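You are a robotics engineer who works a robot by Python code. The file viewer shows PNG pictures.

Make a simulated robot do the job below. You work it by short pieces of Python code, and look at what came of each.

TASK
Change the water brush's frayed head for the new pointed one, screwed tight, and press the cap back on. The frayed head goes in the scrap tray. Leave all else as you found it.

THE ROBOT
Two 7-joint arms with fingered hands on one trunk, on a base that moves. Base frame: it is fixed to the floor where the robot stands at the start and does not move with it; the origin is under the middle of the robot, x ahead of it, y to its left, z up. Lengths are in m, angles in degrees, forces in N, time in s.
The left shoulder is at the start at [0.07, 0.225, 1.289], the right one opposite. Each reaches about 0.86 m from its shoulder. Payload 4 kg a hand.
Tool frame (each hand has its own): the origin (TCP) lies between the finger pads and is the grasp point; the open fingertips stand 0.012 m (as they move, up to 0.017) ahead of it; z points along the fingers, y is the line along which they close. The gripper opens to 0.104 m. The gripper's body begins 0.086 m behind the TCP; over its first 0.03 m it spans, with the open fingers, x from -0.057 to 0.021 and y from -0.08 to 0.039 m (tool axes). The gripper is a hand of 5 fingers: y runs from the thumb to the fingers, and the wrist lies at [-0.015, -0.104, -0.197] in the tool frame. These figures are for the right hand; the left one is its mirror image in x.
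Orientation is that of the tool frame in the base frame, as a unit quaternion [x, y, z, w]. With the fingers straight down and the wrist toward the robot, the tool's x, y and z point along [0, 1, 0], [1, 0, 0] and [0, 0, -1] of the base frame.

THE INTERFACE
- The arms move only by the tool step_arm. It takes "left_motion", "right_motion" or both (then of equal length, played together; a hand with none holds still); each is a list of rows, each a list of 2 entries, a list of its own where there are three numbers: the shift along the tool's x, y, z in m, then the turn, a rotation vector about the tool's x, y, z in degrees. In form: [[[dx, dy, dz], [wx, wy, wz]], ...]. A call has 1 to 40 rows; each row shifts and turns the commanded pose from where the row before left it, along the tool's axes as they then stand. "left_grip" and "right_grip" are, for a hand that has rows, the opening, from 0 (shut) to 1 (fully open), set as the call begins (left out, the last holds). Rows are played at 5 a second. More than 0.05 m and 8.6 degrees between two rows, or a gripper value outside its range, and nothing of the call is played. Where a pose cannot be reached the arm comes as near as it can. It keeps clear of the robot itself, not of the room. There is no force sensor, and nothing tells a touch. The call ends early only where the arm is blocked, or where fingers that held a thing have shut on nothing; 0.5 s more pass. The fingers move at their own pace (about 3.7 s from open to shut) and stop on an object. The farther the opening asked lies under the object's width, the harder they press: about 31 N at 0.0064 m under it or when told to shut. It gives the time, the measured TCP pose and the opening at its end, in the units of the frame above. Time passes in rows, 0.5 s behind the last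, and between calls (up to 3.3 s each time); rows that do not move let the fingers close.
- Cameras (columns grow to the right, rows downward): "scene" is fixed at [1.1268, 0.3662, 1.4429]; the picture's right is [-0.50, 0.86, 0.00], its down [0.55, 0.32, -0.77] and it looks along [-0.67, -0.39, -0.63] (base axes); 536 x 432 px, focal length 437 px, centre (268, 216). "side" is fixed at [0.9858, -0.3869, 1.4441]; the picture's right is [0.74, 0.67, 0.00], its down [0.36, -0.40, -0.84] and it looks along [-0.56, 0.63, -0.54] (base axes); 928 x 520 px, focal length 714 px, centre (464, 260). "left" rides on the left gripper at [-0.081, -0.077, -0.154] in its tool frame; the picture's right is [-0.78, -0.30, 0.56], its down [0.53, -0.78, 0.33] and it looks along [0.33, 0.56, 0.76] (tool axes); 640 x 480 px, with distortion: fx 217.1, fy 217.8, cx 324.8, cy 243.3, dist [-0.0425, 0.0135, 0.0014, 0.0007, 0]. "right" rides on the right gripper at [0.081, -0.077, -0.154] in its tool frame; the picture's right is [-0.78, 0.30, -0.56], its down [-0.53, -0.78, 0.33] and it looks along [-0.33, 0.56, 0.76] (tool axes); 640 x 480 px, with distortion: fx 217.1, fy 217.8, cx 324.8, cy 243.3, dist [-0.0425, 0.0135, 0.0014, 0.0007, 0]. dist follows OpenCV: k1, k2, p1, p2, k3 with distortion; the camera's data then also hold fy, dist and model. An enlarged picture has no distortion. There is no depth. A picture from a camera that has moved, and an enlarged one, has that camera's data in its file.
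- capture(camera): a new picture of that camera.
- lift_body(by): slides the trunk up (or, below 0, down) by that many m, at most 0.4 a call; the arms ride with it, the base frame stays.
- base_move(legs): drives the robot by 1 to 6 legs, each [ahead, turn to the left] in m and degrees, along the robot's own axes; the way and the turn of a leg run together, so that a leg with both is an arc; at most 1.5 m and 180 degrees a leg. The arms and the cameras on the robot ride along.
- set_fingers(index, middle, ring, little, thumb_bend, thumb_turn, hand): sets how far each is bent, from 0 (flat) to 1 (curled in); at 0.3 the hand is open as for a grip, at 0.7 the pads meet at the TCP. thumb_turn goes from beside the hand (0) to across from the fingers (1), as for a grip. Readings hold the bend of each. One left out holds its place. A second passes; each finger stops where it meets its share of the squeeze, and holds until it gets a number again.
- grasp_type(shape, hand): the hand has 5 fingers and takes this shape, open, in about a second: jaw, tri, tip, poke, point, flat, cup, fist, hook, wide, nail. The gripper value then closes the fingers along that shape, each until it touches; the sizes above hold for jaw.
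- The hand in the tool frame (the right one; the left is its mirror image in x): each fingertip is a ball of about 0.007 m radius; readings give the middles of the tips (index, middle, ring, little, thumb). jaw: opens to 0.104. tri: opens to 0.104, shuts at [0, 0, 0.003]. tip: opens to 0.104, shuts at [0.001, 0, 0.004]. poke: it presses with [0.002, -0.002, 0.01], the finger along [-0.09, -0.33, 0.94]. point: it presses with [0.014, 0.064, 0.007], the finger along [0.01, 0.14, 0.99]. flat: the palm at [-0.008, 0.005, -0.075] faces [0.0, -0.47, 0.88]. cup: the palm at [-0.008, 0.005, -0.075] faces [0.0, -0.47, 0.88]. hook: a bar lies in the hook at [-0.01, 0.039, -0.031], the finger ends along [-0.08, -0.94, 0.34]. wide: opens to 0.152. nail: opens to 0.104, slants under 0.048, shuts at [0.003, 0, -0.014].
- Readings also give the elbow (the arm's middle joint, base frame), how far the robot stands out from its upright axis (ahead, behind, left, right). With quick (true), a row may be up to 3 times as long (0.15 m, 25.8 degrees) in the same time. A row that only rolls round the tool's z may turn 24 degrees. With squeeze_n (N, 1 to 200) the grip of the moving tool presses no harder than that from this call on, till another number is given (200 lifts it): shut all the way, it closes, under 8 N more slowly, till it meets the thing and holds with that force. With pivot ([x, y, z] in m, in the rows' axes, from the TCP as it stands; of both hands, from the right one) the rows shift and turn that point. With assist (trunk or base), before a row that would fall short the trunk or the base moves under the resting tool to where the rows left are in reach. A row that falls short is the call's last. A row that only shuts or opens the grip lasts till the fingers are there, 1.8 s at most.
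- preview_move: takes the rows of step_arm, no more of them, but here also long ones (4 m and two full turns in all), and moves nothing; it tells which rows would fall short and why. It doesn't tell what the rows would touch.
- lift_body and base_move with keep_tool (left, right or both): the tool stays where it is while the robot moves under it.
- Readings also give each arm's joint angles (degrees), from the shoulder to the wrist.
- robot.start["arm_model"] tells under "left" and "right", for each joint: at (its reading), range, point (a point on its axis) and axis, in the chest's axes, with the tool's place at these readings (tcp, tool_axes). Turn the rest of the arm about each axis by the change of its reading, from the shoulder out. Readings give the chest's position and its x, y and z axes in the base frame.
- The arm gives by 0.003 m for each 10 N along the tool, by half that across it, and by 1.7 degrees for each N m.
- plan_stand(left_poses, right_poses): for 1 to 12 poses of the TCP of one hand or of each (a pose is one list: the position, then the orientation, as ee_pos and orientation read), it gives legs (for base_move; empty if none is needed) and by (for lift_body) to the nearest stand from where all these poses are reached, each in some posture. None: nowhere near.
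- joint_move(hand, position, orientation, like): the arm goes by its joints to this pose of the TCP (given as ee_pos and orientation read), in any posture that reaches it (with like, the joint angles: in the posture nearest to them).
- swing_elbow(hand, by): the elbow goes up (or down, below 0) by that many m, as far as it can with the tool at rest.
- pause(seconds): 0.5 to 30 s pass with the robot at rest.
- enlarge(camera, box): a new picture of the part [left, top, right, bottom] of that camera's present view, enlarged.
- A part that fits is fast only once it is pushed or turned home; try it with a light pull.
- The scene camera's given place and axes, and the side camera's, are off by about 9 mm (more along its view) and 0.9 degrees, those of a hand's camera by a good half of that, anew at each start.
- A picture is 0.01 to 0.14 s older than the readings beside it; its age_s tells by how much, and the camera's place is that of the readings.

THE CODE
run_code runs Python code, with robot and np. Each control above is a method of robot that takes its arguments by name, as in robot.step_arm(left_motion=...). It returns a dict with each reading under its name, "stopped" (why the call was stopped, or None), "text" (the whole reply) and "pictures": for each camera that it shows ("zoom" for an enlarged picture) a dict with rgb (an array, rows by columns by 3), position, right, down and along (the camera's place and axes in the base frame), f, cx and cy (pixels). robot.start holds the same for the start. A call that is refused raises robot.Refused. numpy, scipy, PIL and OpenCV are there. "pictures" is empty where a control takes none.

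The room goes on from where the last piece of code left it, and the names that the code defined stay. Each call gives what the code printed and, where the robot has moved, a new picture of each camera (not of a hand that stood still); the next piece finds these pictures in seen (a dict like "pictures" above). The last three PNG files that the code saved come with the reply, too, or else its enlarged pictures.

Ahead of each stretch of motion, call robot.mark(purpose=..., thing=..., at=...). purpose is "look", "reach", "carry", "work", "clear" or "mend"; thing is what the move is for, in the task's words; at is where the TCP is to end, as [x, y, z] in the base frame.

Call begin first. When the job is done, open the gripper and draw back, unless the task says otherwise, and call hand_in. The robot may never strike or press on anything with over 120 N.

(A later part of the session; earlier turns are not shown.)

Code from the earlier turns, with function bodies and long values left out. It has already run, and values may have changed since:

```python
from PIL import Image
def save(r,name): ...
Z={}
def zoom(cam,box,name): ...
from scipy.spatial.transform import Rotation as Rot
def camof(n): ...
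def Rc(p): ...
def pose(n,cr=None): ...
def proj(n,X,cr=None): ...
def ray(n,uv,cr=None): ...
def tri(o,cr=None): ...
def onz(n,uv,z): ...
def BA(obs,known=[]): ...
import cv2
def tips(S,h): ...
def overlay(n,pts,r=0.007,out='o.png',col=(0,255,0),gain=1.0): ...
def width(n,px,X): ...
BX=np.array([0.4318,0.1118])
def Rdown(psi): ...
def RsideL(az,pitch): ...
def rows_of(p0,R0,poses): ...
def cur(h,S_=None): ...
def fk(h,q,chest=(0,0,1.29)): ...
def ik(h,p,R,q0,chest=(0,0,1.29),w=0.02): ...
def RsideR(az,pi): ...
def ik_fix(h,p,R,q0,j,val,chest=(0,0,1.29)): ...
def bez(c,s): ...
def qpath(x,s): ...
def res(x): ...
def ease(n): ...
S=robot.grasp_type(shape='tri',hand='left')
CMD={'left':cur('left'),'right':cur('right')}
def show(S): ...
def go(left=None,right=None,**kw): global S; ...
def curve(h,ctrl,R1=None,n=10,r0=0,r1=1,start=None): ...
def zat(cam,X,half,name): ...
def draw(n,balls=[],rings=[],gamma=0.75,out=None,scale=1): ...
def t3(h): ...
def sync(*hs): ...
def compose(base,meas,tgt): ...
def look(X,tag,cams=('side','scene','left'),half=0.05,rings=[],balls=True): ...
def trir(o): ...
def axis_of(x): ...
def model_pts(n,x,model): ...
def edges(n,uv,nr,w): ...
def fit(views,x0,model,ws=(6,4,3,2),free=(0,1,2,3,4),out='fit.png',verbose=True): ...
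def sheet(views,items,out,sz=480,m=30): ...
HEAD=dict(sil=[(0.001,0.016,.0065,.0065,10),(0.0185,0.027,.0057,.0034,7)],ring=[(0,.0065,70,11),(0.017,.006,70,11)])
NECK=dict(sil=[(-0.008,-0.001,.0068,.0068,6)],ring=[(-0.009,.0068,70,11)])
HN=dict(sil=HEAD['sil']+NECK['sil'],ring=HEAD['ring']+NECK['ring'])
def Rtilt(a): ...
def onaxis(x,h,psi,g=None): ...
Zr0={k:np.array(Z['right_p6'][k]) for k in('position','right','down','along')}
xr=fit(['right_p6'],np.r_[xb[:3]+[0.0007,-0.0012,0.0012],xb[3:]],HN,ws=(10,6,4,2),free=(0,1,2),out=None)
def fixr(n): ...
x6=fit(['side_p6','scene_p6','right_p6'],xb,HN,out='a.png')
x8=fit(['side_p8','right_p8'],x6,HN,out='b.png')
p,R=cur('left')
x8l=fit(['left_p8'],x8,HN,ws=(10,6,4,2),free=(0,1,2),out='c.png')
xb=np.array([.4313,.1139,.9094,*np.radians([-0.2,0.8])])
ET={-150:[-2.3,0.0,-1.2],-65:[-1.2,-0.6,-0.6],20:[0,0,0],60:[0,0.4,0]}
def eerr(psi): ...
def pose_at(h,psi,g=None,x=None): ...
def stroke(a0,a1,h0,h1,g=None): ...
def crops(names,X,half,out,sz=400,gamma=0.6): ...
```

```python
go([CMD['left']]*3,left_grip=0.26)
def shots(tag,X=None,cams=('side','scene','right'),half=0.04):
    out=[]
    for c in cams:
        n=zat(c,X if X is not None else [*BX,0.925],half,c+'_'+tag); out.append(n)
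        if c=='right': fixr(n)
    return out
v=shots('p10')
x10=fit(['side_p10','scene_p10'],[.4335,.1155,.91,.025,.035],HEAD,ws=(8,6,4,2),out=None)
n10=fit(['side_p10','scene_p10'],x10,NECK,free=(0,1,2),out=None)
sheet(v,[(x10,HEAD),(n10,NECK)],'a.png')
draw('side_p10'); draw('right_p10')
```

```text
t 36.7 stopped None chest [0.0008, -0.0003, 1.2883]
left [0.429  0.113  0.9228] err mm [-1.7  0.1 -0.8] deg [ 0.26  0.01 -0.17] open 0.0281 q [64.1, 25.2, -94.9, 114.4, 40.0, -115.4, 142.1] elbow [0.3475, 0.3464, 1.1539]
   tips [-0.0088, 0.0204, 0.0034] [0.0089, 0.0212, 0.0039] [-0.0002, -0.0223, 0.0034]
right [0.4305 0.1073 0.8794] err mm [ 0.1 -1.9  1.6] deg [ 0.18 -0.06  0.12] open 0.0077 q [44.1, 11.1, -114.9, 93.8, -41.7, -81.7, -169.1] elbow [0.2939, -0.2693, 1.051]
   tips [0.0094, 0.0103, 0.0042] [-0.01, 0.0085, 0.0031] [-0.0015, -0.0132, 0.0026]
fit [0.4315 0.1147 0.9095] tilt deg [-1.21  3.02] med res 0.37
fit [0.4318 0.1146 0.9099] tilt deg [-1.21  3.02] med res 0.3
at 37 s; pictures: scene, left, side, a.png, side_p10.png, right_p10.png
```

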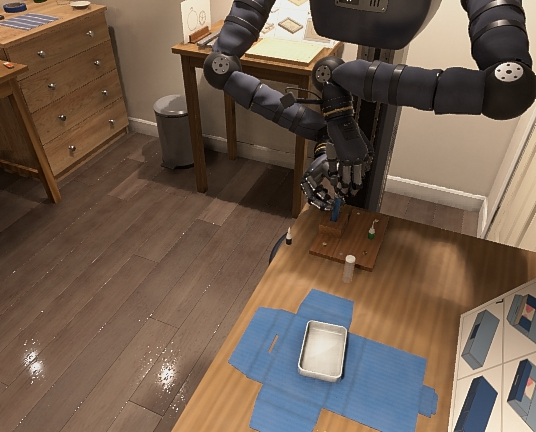

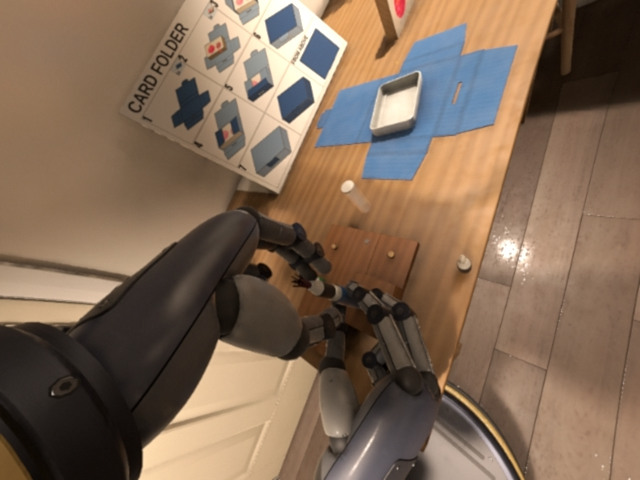

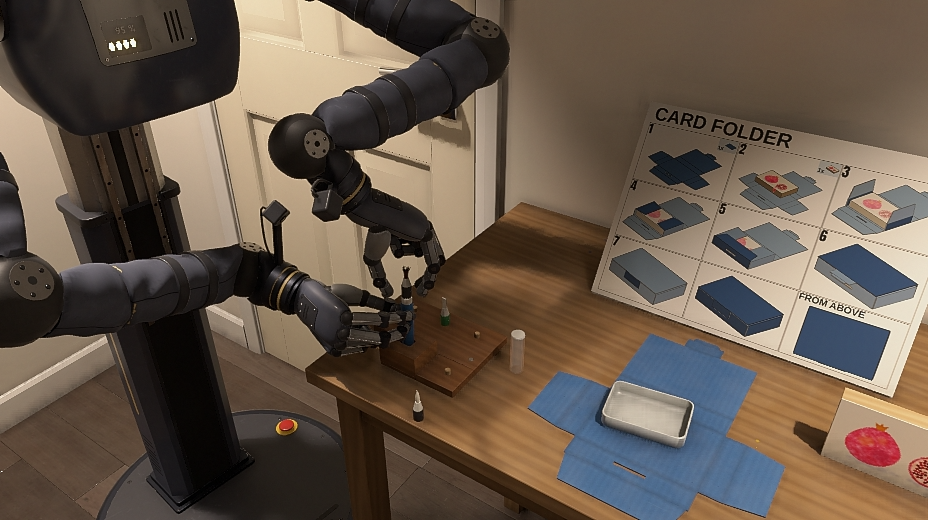

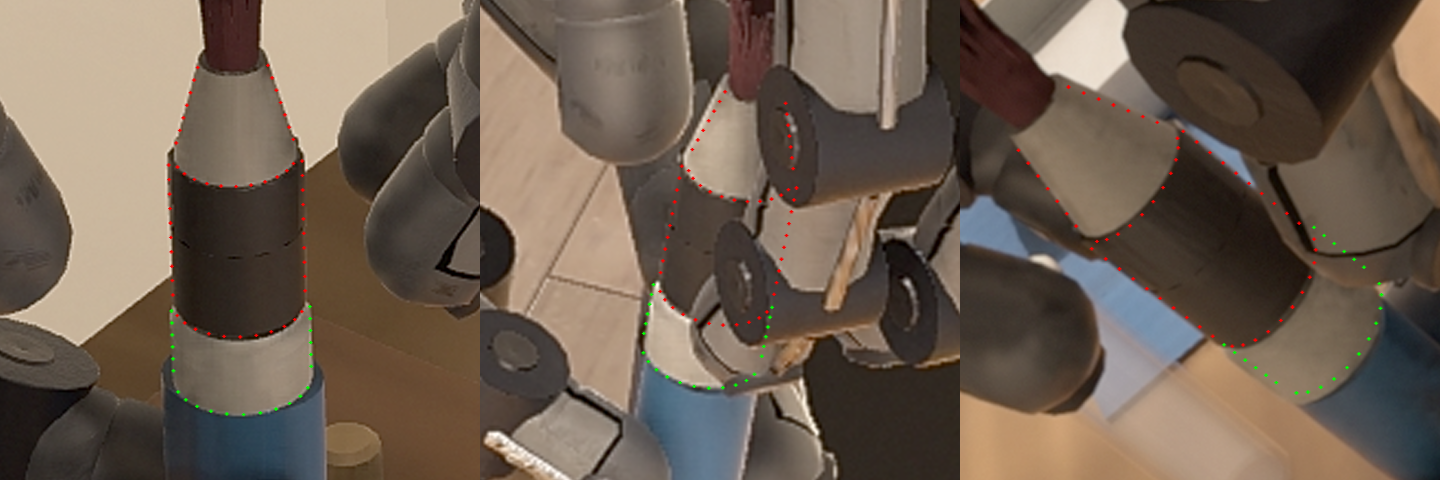

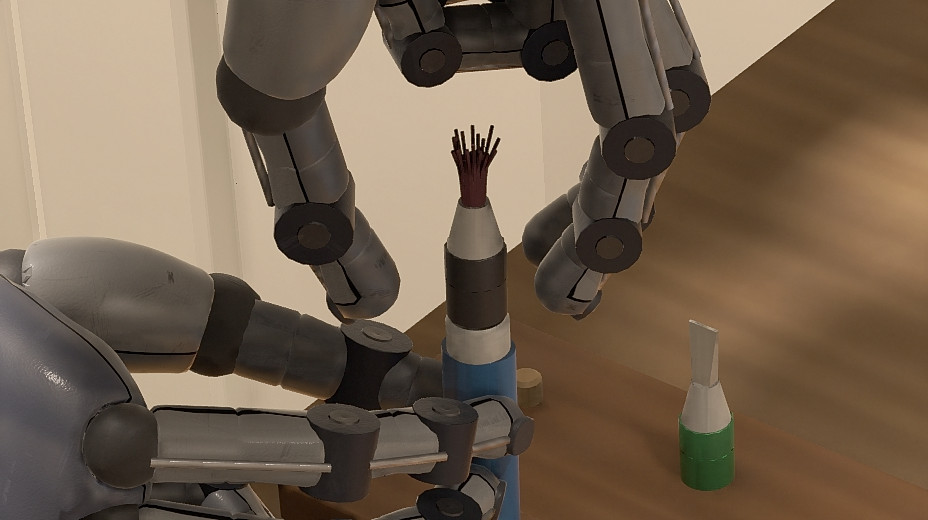

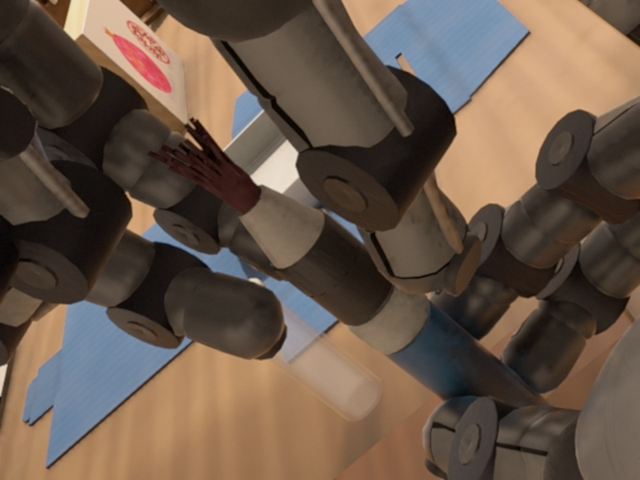

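```python
def rollback(by):
    n=int(np.ceil(abs(by)/23.5))+1; w=np.ones(n); w[0]=w[-1]=0.5; s=np.cumsum(w)/w.sum(); p,R=CMD['left']
    return [(p.copy(),R*Rot.from_euler('z',-by*u,degrees=True)) for u in s]
_rows_of=rows_of
def rows_of(p0,R0,poses):
    return [[[0.0 if abs(c)<1e-10 else c for c in v] for v in row] for row in _rows_of(p0,R0,poses)]
xb=np.array([.4316,.1143,.9097,*np.radians([-0.2,1.3])])
G=np.array([0,0.002,0.0035])
robot.mark(purpose='work',thing='unscrew the frayed head',at=pose_at(.0105,42)[0].tolist())
go(rollback(-205)+[pose_at(.0095,-150)])
shots('p11',cams=('side','left'))
go([pose_at(.0095,-150)]*4+stroke(-150,42,.0095,.0105),left_grip=0,squeeze_n=8)
v=shots('p12',cams=('side','scene','right','left'))
for n in ('side_p12','right_p12'): draw(n)
crops([['side_p11','left_p11'],['side_p12','left_p12']],np.array([.432,.115,.93]),0.03,'a.png',sz=500)
```

```text
t 38.9 stopped None chest [0.0012, -0.0008, 1.2884]
left [0.4299 0.1122 0.924 ] err mm [-5.7 -3.4  0.1] deg [ 0.09  1.55 78.4 ] open 0.0276 q [106.6, 36.4, -146.9, 114.3, 64.9, -4.4, 20.1] elbow [0.334, 0.4126, 1.347]
   tips [-0.0088, 0.0204, 0.0034] [0.0089, 0.0212, 0.0039] [-0.0002, -0.0223, 0.0034]
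right [0.4307 0.1071 0.8789] err mm [ 0.3 -2.1  1.1] deg [ 0.18 -0.06  0.12] open 0.0073 q [44.0, 11.1, -114.9, 93.8, -41.7, -81.6, -169.1] elbow [0.2939, -0.2693, 1.051]
   tips [0.0101, 0.0101, 0.0038] [-0.0084, 0.0091, 0.0025] [-0.0001, -0.0127, 0.0034]
t: 38.9
left_ee_pos: [0.4299, 0.1122, 0.924]
left_orientation: [0.987, 0.16, 0.0, 0.008]
left_opening: 0.0276
left_shape: tri
left_bend: [0.59, 0.59, 0.95, 0.96, 0.59, 1.0]
left_fingertips: [[-0.0088, 0.0204, 0.0034], [0.0089, 0.0212, 0.0039], [0.0252, -0.0077, -0.0551], [0.0367, -0.0078, -0.0615], [-0.0002, -0.0223, 0.0034]]
left_joint angles: [106.6, 36.4, -146.9, 114.3, 64.9, -4.4, 20.1]
left_elbow: [0.334, 0.4126, 1.347]
left hand out of reach, approached as far as the arm can: row 7 (row 7: joint 3 at its end (1 is at the shoulder); short by 0.001 m and 21.0 degrees)
right_ee_pos: [0.4307, 0.1071, 0.8789]
right_orientation: [0.704, 0.375, 0.532, -0.284]
right_opening: 0.0073
right_shape: tri
right_bend: [0.68, 0.69, 1.0, 1.0, 0.66, 1.0]
right_fingertips: [[0.0101, 0.0101, 0.0038], [-0.0084, 0.0091, 0.0025], [-0.0253, -0.005, -0.0663], [-0.0368, -0.0065, -0.0696], [-0.0001, -0.0127, 0.0034]]
right_joint angles: [44.0, 11.1, -114.9, 93.8, -41.7, -81.6, -169.1]
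right_elbow: [0.2939, -0.2693, 1.051]
left joints allow a turn about the tool's z of: [0.0, -150.0]
trunk travel left (down, up): [-0.784, 0.156]
robot x, y, heading: [-0.0006, -0.0013, -0.4]
stands out: [0.497, 0.27, 0.49, 0.34]
chest position: [0.0012, -0.0008, 1.2884]
chest axes: [[1.0, 0.0001, -0.0002], [-0.0001, 1.0, 0.0005], [0.0002, -0.0005, 1.0]]
t 45.4 stopped None chest [0.0005, 0.0011, 1.2891]
left [0.4319 0.1109 0.9245] err mm [ 1.8 -2.2  0.8] deg [ 0.54  0.45 44.33] open 0.0055 q [71.6, 18.4, -99.2, 101.8, 64.5, -115.5, 172.5] elbow [0.3725, 0.3081, 1.1881]
   tips [-0.0074, 0.0042, 0.002] [0.0088, 0.0071, 0.0044] [0.0005, -0.013, 0.0027]
right [0.4278 0.1064 0.8782] err mm [-2.6 -2.8  0.4] deg [ 0.12 -0.09  0.2 ] open 0.0085 q [44.0, 11.4, -115.0, 94.0, -41.8, -81.8, -168.9] elbow [0.2913, -0.2726, 1.0484]
   tips [0.0101, 0.0101, 0.0038] [-0.0095, 0.0099, 0.0031] [-0.0001, -0.0127, 0.0034]
t: 45.4
left_ee_pos: [0.4319, 0.1109, 0.9245]
left_orientation: [0.032, 0.999, -0.004, 0.004]
left_opening: 0.0055
left_shape: tri
left_bend: [0.71, 0.69, 1.0, 1.0, 0.66, 1.0]
left_fingertips: [[-0.0074, 0.0042, 0.002], [0.0088, 0.0071, 0.0044], [0.0246, -0.0038, -0.0657], [0.0372, -0.0048, -0.0704], [0.0005, -0.013, 0.0027]]
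left_joint angles: [71.6, 18.4, -99.2, 101.8, 64.5, -115.5, 172.5]
left_elbow: [0.3725, 0.3081, 1.1881]
left hand out of reach, approached as far as the arm can: row 25 (row 25: joint 6, 7 at its end (1 is at the shoulder); short by 0.001 m and 6.0 degrees)
right_ee_pos: [0.4278, 0.1064, 0.8782]
right_orientation: [0.704, 0.376, 0.532, -0.284]
right_opening: 0.0085
right_shape: tri
right_bend: [0.68, 0.69, 1.0, 1.0, 0.66, 1.0]
right_fingertips: [[0.0101, 0.0101, 0.0038], [-0.0095, 0.0099, 0.0031], [-0.0253, -0.005, -0.0663], [-0.0368, -0.0065, -0.0696], [-0.0001, -0.0127, 0.0034]]
right_joint angles: [44.0, 11.4, -115.0, 94.0, -41.8, -81.8, -168.9]
right_elbow: [0.2913, -0.2726, 1.0484]
left joints allow a turn about the tool's z of: [150.0, 0.0]
trunk travel left (down, up): [-0.784, 0.156]
robot x, y, heading: [-0.0006, -0.0013, -0.4]
stands out: [0.458, 0.27, 0.371, 0.341]
chest position: [0.0005, 0.0011, 1.2891]
chest axes: [[1.0, 0.0, 0.0002], [0.0, 1.0, 0.0003], [-0.0002, -0.0003, 1.0]]
at 45 s; pictures: scene, left, side, side_p12.png, right_p12.png, a.png
```

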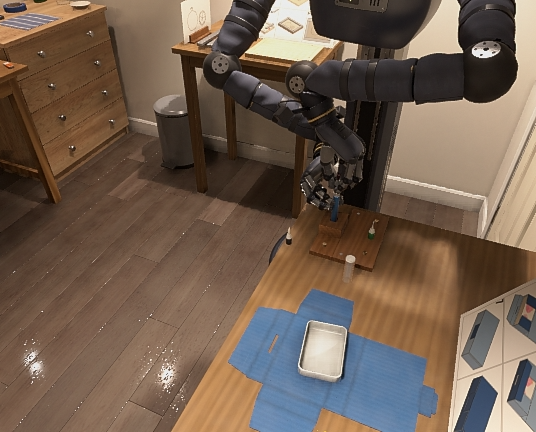

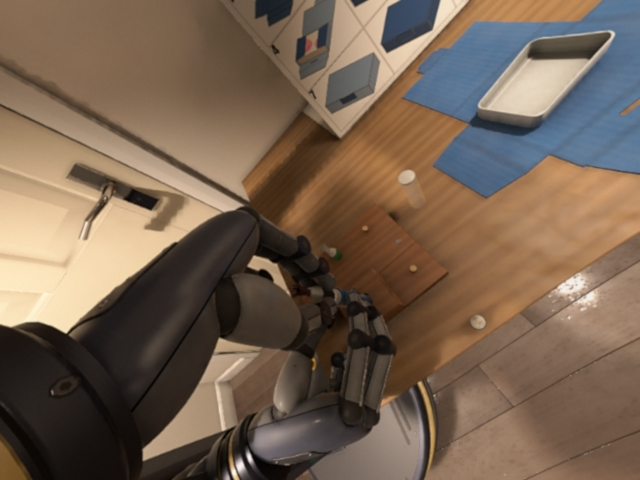

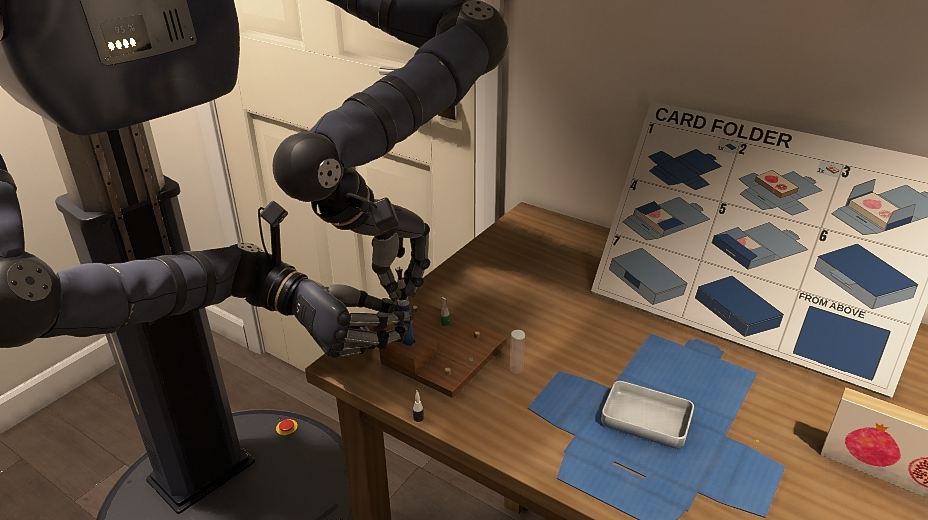

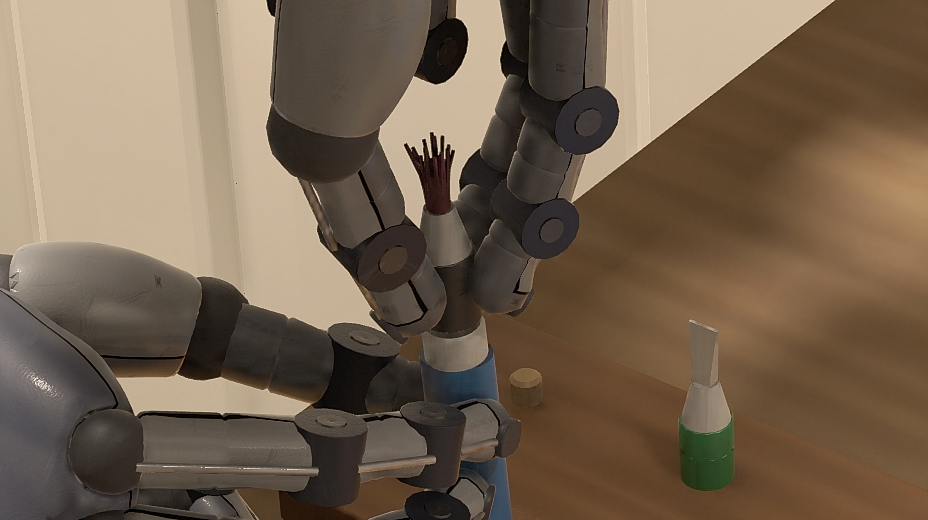

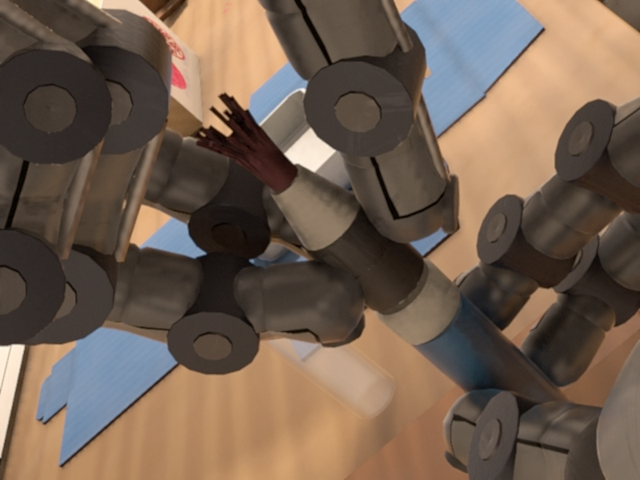

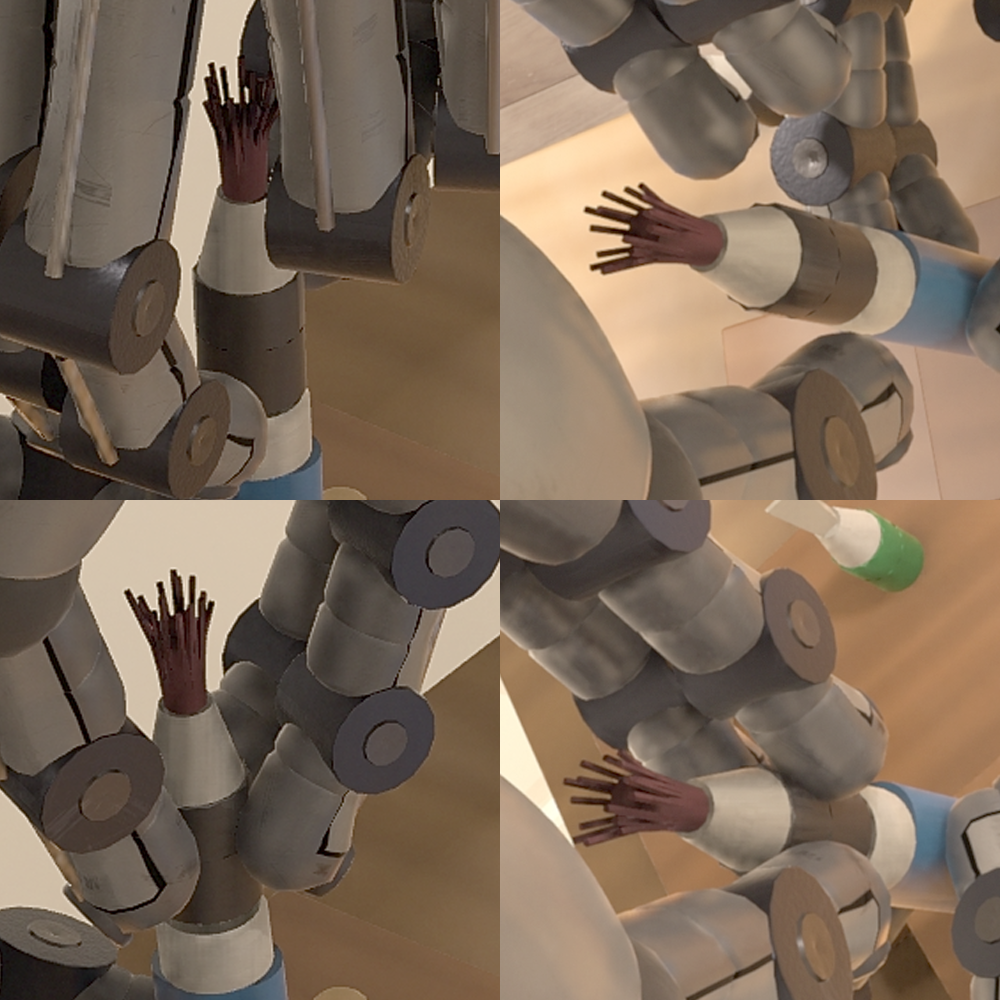

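```python
_go=go
def go(left=None,right=None,**kw):
    a={h+'_motion':rows_of(*CMD[h],ps) for h,ps in (('left',left),('right',right)) if ps is not None}
    pv=robot.preview_move(**a)['text']
    if 'short' in pv: raise RuntimeError('not moved: '+pv)
    r=_go(left,right,**kw)
    if r['stopped'] or 'short' in r['text']: raise RuntimeError('move ended early')
    return r
x12=fit(['side_p12','scene_p12'],[.4285,.1100,.9098,-.035,-.01],HN,ws=(10,8,6,4,2),out='a.png')
p,R=cur('left'); print('collar in tool',R.inv().apply(x12[:3]+axis_of(x12)*.01-p))
crops([['side_p6','side_p10','side_p12'],['right_p6','right_p10','right_p12']],np.array([.431,.113,.909]),0.015,'b.png')
```

```text
fit [0.4296 0.1093 0.9098] tilt deg [-4.13 -0.82] med res 0.29
collar in tool [ 0.003  -0.0019  0.0048]
at 45 s; pictures: a.png, b.png
```

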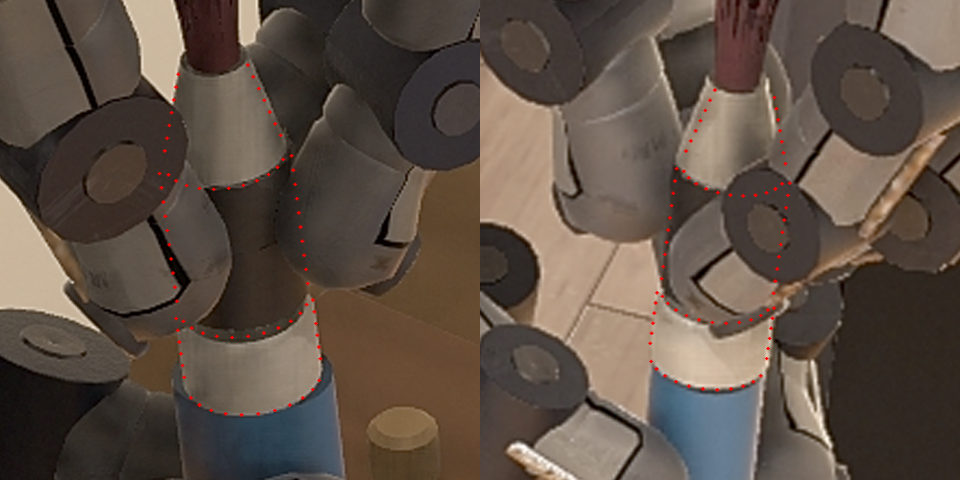

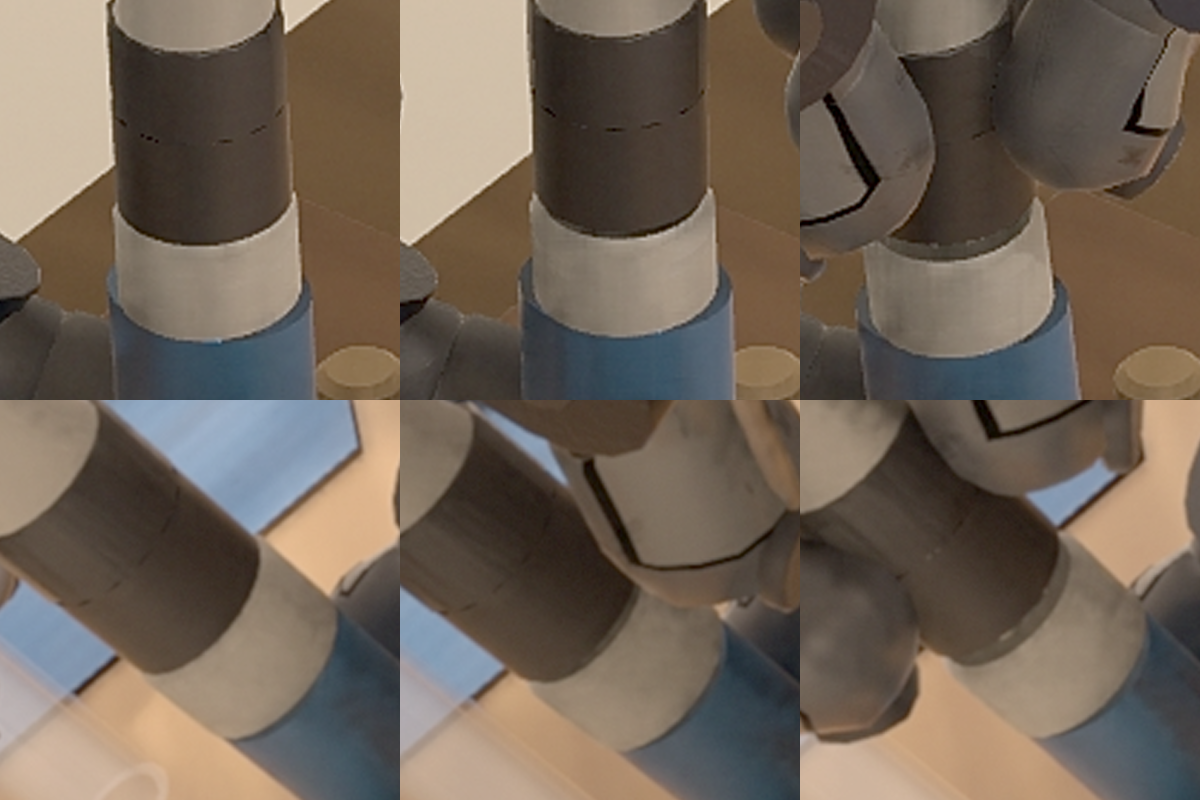

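```python
sync('left')
p,R=CMD['left']
robot.mark(purpose='work',thing='frayed head, light pull to feel whether it is off its thread',at=(p+[.002,.004,.003]).tolist())
go([(p+[.001,.002,0.0005],R),(p+[.002,.004,.0015],R),(p+[.002,.004,.003],R)])
v=shots('p13')
x13=fit(['side_p13','scene_p13'],[.431,.1125,.911,-.02,0],HEAD,ws=(10,8,6,4,2),out='a.png')
crops([['side_p13','scene_p13','right_p13']],np.array([.431,.113,.912]),0.018,'b.png')
```

```text
t 46.2 stopped None chest [-0.0007, -0.001, 1.2881]
left [0.4325 0.1119 0.9245] err mm [-1.4 -3.  -3. ] deg [-0.22  0.12 -0.23] open 0.0054 q [73.2, 18.7, -100.5, 102.1, 65.9, -114.2, 172.7] elbow [0.3753, 0.3137, 1.1943]
   tips [-0.0074, 0.0042, 0.002] [0.0088, 0.0071, 0.0044] [0.0005, -0.013, 0.0027]
right [0.4291 0.1061 0.8782] err mm [-1.3 -3.1  0.4] deg [ 0.12 -0.09  0.2 ] open 0.0085 q [44.0, 11.3, -114.9, 94.1, -41.7, -81.8, -169.1] elbow [0.2874, -0.2704, 1.0494]
   tips [0.0101, 0.0101, 0.0038] [-0.0095, 0.0099, 0.0031] [-0.0001, -0.0127, 0.0034]
fit [0.4304 0.1112 0.9093] tilt deg [-5.68  4.1 ] med res 0.22
at 46 s; pictures: scene, side, a.png, b.png
```

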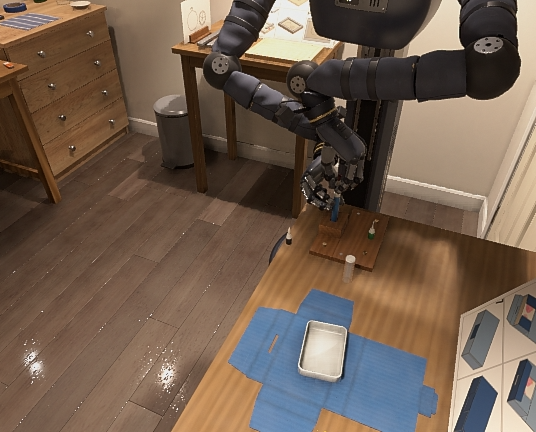

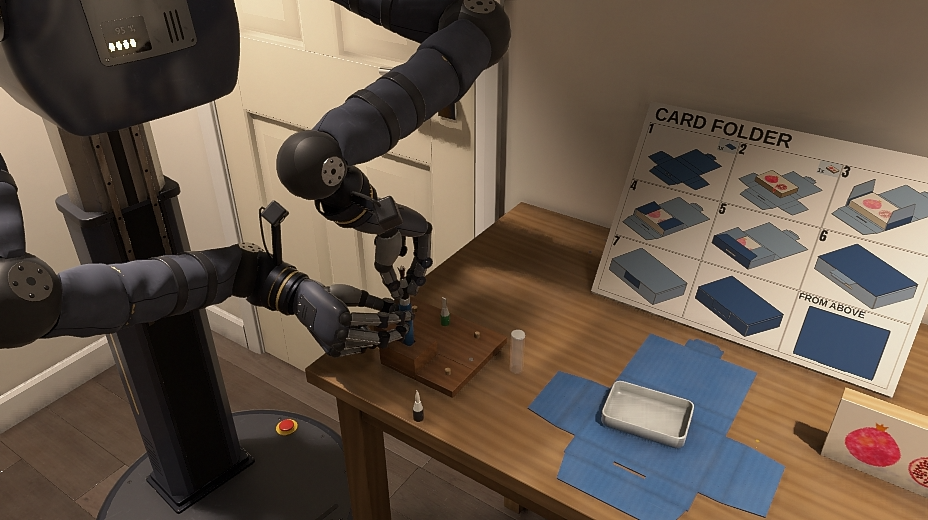

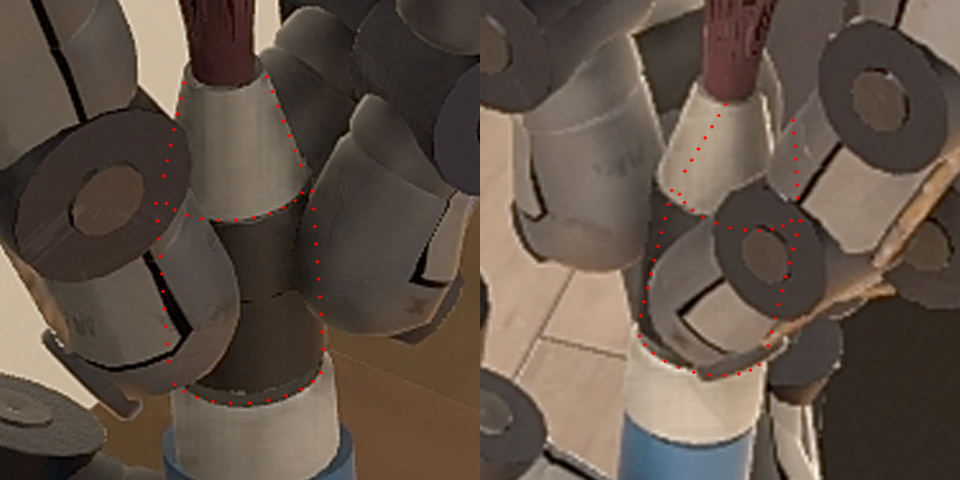

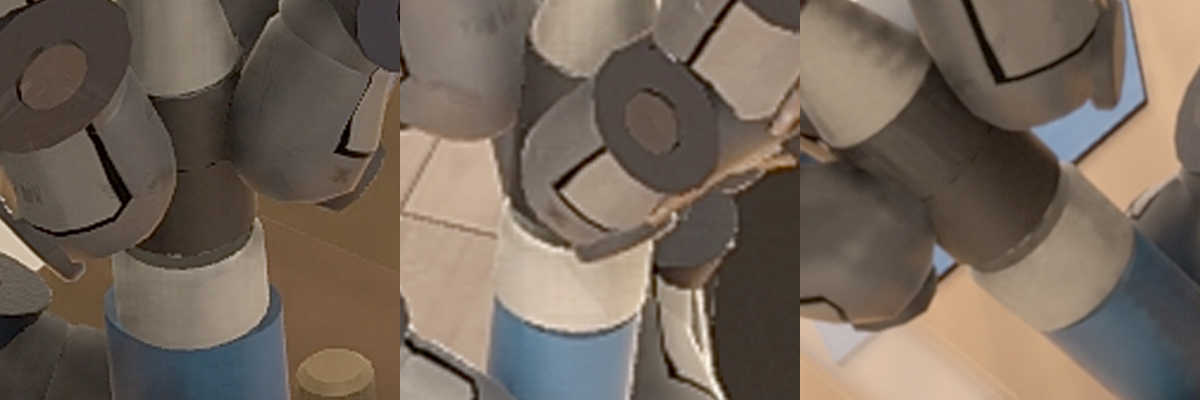

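```python
print('table corner',onz('side0',(522,203),0.801))
zoom('side',[360,0,560,230],'side_w.png')
zoom('left',[20,100,280,260],'left_w.png')
print(S['text'])
```

```text
table corner [0.2637 0.5789 0.801 ]
side_w.png 2.26 times; it has an f, cx and cy of its own 1615.0 473.0 587.8
left_w.png 2.37 times; it has an f, cx and cy of its own 514.3 746.2 395.6
t: 46.2
left_ee_pos: [0.4325, 0.1119, 0.9245]
left_orientation: [0.034, 0.999, -0.006, 0.003]
left_opening: 0.0054
left_shape: tri
left_bend: [0.71, 0.69, 1.0, 1.0, 0.66, 1.0]
left_fingertips: [[-0.0074, 0.0042, 0.002], [0.0088, 0.0071, 0.0044], [0.0246, -0.0038, -0.0657], [0.0372, -0.0048, -0.0704], [0.0005, -0.013, 0.0027]]
left_joint angles: [73.2, 18.7, -100.5, 102.1, 65.9, -114.2, 172.7]
left_elbow: [0.3753, 0.3137, 1.1943]
right_ee_pos: [0.4291, 0.1061, 0.8782]
right_orientation: [0.704, 0.376, 0.532, -0.284]
right_opening: 0.0085
right_shape: tri
right_bend: [0.67, 0.69, 1.0, 1.0, 0.66, 1.0]
right_fingertips: [[0.0101, 0.0101, 0.0038], [-0.0095, 0.0099, 0.0031], [-0.0253, -0.005, -0.0663], [-0.0368, -0.0065, -0.0696], [-0.0001, -0.0127, 0.0034]]
right_joint angles: [44.0, 11.3, -114.9, 94.1, -41.7, -81.8, -169.1]
right_elbow: [0.2874, -0.2704, 1.0494]
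left joints allow a turn about the tool's z of: [150.0, 0.0]
trunk travel left (down, up): [-0.784, 0.156]
robot x, y, heading: [-0.0006, -0.0013, -0.4]
stands out: [0.46, 0.27, 0.374, 0.341]
chest position: [-0.0007, -0.001, 1.2881]
chest axes: [[1.0, 0.0, -0.0001], [0.0, 1.0, 0.0003], [0.0001, -0.0003, 1.0]]
at 46 s; pictures: side_w.png, left_w.png
```

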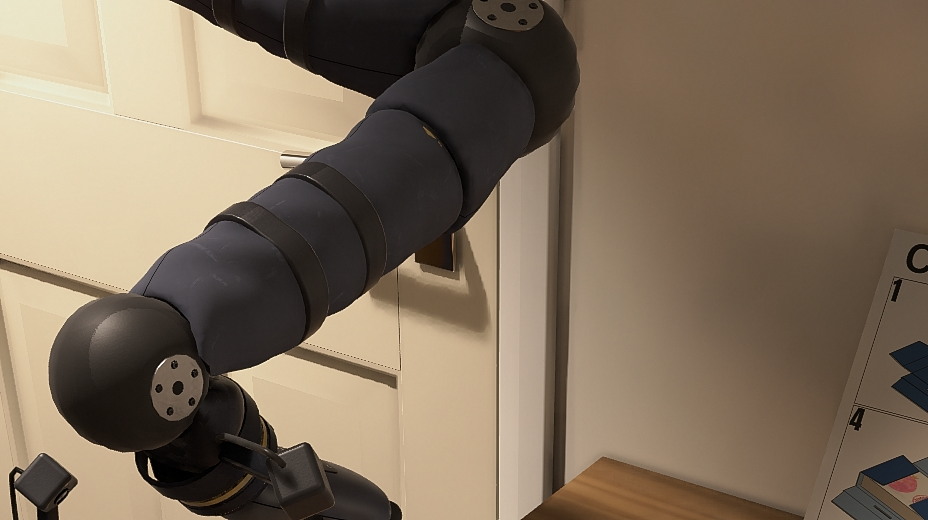

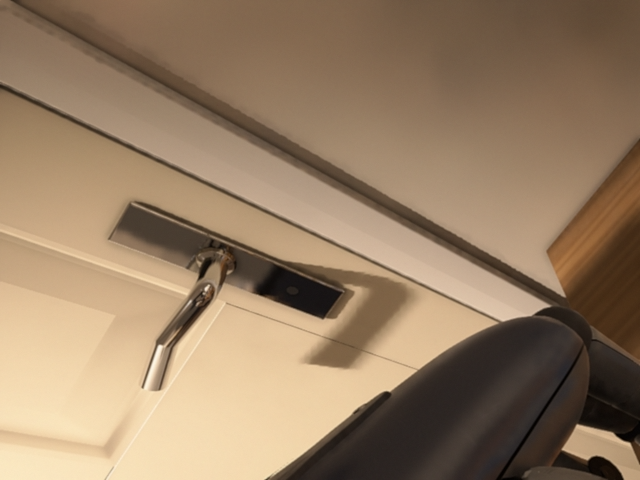

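```python
def vert(o):
    A=[];b=[]
    for n,uv in o.items():
        t,d=ray(n,uv); nn=np.array([-d[1],d[0]]);A.append(nn);b.append(nn@t[:2])
    return np.linalg.lstsq(np.array(A),np.array(b),rcond=None)[0]
print('frame outer',vert({'side_w.png':(557,300),'left_w.png':(300,165)}),'inner',vert({'side_w.png':(499,300),'left_w.png':(300,224)}))
trir({'side_w.png':(283,159),'left_w.png':(151,390)}); trir({'side_w.png':(458,273),'left_w.png':(354,289)}); trir({'side_w.png':(603,457),'left_w.png':(547,251)})
```

```text
frame outer [0.1868 0.6058] inner [0.1502 0.5734]
[-0.0364  0.5043  1.0122] {'side_w.png': [-2.7, 0.4], 'left_w.png': [0.9, -2.4]}
[0.0876 0.5937 0.9151] {'side_w.png': [2.1, 1.3], 'left_w.png': [-2.0, 1.0]}
[0.2538 0.591  0.7929] {'side_w.png': [0.3, 1.7], 'left_w.png': [-1.3, -0.4]}
at 46 s; pictures: none, as the robot has not moved
```

```python
robot.mark(purpose='work',thing='unscrew the frayed head',at=pose_at(.0105,42)[0].tolist())
_go([CMD['left']]*2,left_grip=0.26)
v=shots('p14')
x14=fit(['side_p14','scene_p14'],[.4305,.1115,.9105,-.02,0],HEAD,ws=(10,8,6,4,2),out='a.png')
for rate in (20,16,12,8.4):
    n=int(np.ceil(236/rate)); print(rate,robot.preview_move(left_motion=[[[0,0,0],[0,0,236/n]]]*n)['text'].split('\n')[0])
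```

```text
t 47.9 stopped None chest [-0.0008, -0.0007, 1.2881]
left [0.4334 0.1096 0.9264] err mm [-0.5 -5.3 -1.1] deg [-0.46  0.01 -0.46] open 0.0279 q [73.4, 18.5, -100.5, 102.1, 66.1, -114.1, 172.6] elbow [0.3767, 0.313, 1.1941]
   tips [-0.0083, 0.0212, 0.004] [0.008, 0.0202, 0.0042] [0.0, -0.0219, 0.0026]
right [0.4298 0.1088 0.8794] err mm [-0.6 -0.4  1.6] deg [0.04 0.05 0.19] open 0.0085 q [44.0, 11.1, -114.9, 93.8, -41.6, -81.7, -169.2] elbow [0.2901, -0.2722, 1.0486]
   tips [0.0101, 0.0101, 0.0038] [-0.0095, 0.0099, 0.0031] [-0.0001, -0.0127, 0.0034]
fit [0.4308 0.1124 0.9079] tilt deg [-9.14  3.57] med res 0.17
20 left hand would fall short: row 9 (row 9: joint 3 at its end (1 is at the shoulder); short by 0.001 m and 18.0 degrees; another posture of the arm reaches the last pose; with assist the robot looks for a place from which the rows are in reach)
16 left hand would fall short: row 11 (row 11: joint 3 at its end (1 is at the shoulder); short by 0.001 m and 15.0 degrees; another posture of the arm reaches the last pose; with assist the robot looks for a place from which the rows are in reach)
12 every row is in reach
8.4 every row is in reach
at 48 s; pictures: scene, left, side, a.png
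```

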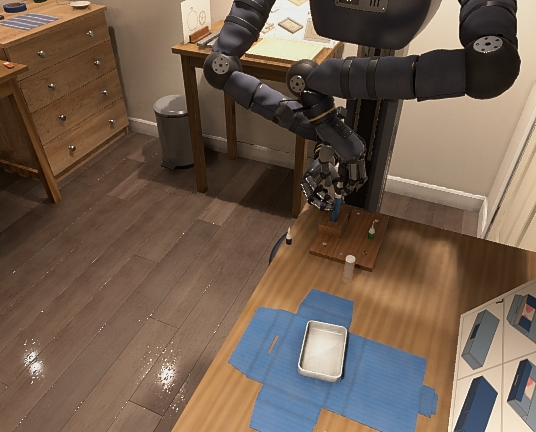

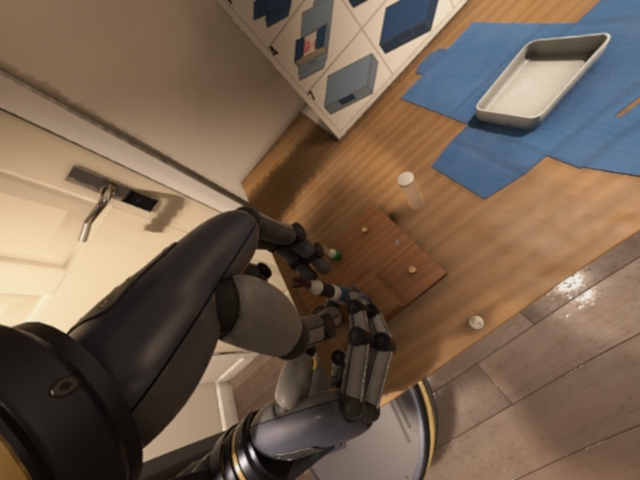

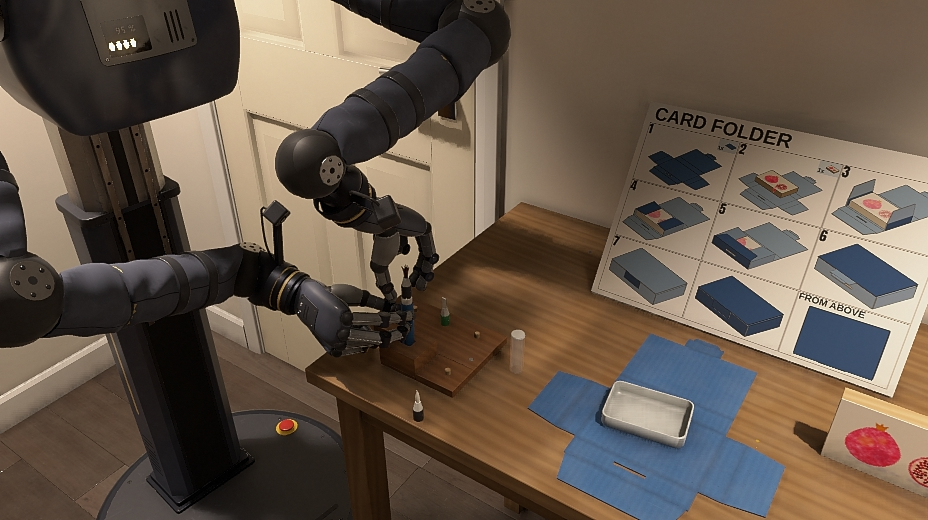

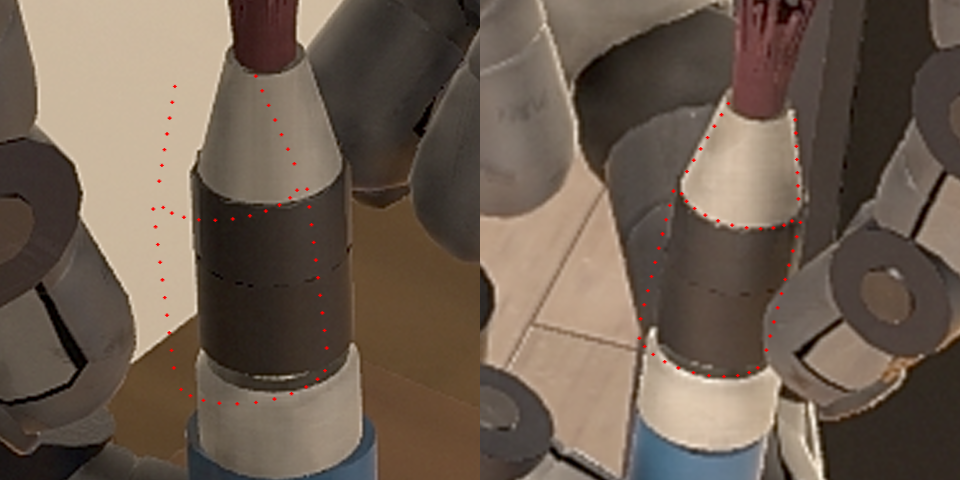

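```python
x14=fit(['side_p14','scene_p14'],[.4316,.114,.9105,0,0.02],HEAD,ws=(8,6,4,2),out=None)
n14=fit(['side_p14','scene_p14'],[.4316,.114,.9095,0,0.02],NECK,ws=(6,4,2),free=(0,1,2),out=None)
sheet(['side_p14','scene_p14','right_p14'],[(x14,HEAD),(n14,NECK)],'a.png')
def psi_of(R): y=R.apply([0,1,0]); return np.degrees(np.arctan2(y[1],y[0]))
CMD['left']=(np.array([.4334,.1096,.9268]),Rot.from_quat([[0.032, 0.999, -0.004, 0.004],[0.034, 0.999, -0.006, 0.003],S['left_orientation']]).mean())
xb=np.array([*x14[:3],*np.radians([-0.2,1.2])])
a0=psi_of(CMD['left'][1]); ps=stroke(a0,-150,.012,.0095)
d=CMD['left'][0]-ps[0][0]
ps=[(p+d*max(0,1-(i+1)/4),R) for i,(p,R) in enumerate(ps)]
go(ps)
look([*BX,0.925],'p15',cams=('side','left'),half=0.04)
p,R=cur('left'); print('collar in tool',R.inv().apply(xb[:3]+axis_of(xb)*.0095-p))
```

```text
fit [0.4335 0.1129 0.9106] tilt deg [-5.58  6.43] med res 0.55
fit [0.432  0.1144 0.9098] tilt deg [0.   1.15] med res 0.27
t 54.9 stopped None chest [-0.0, 0.0008, 1.2904]
left [0.4378 0.1141 0.9256] err mm [ 0.3 -0.   0.8] deg [-0.29  0.14 -0.  ] open 0.028 q [82.9, 31.5, -109.7, 85.0, 125.4, -73.1, -109.3] elbow [0.3586, 0.3825, 1.2468]
   tips [-0.0083, 0.0212, 0.004] [0.008, 0.0202, 0.0042] [0.0, -0.0219, 0.0026]
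right [0.4297 0.1086 0.8797] err mm [-0.7 -0.6  1.9] deg [-0.12 -0.04  0.07] open 0.0094 q [44.2, 11.0, -115.1, 93.6, -41.4, -81.8, -169.0] elbow [0.2891, -0.2702, 1.0477]
   tips [0.0076, 0.01, 0.0039] [-0.0095, 0.0099, 0.0031] [-0.0001, -0.0127, 0.0034]
collar in tool [-0.0014  0.0042  0.0055]
at 55 s; pictures: scene, left, side, a.png, side_p15.png, left_p15.png
```

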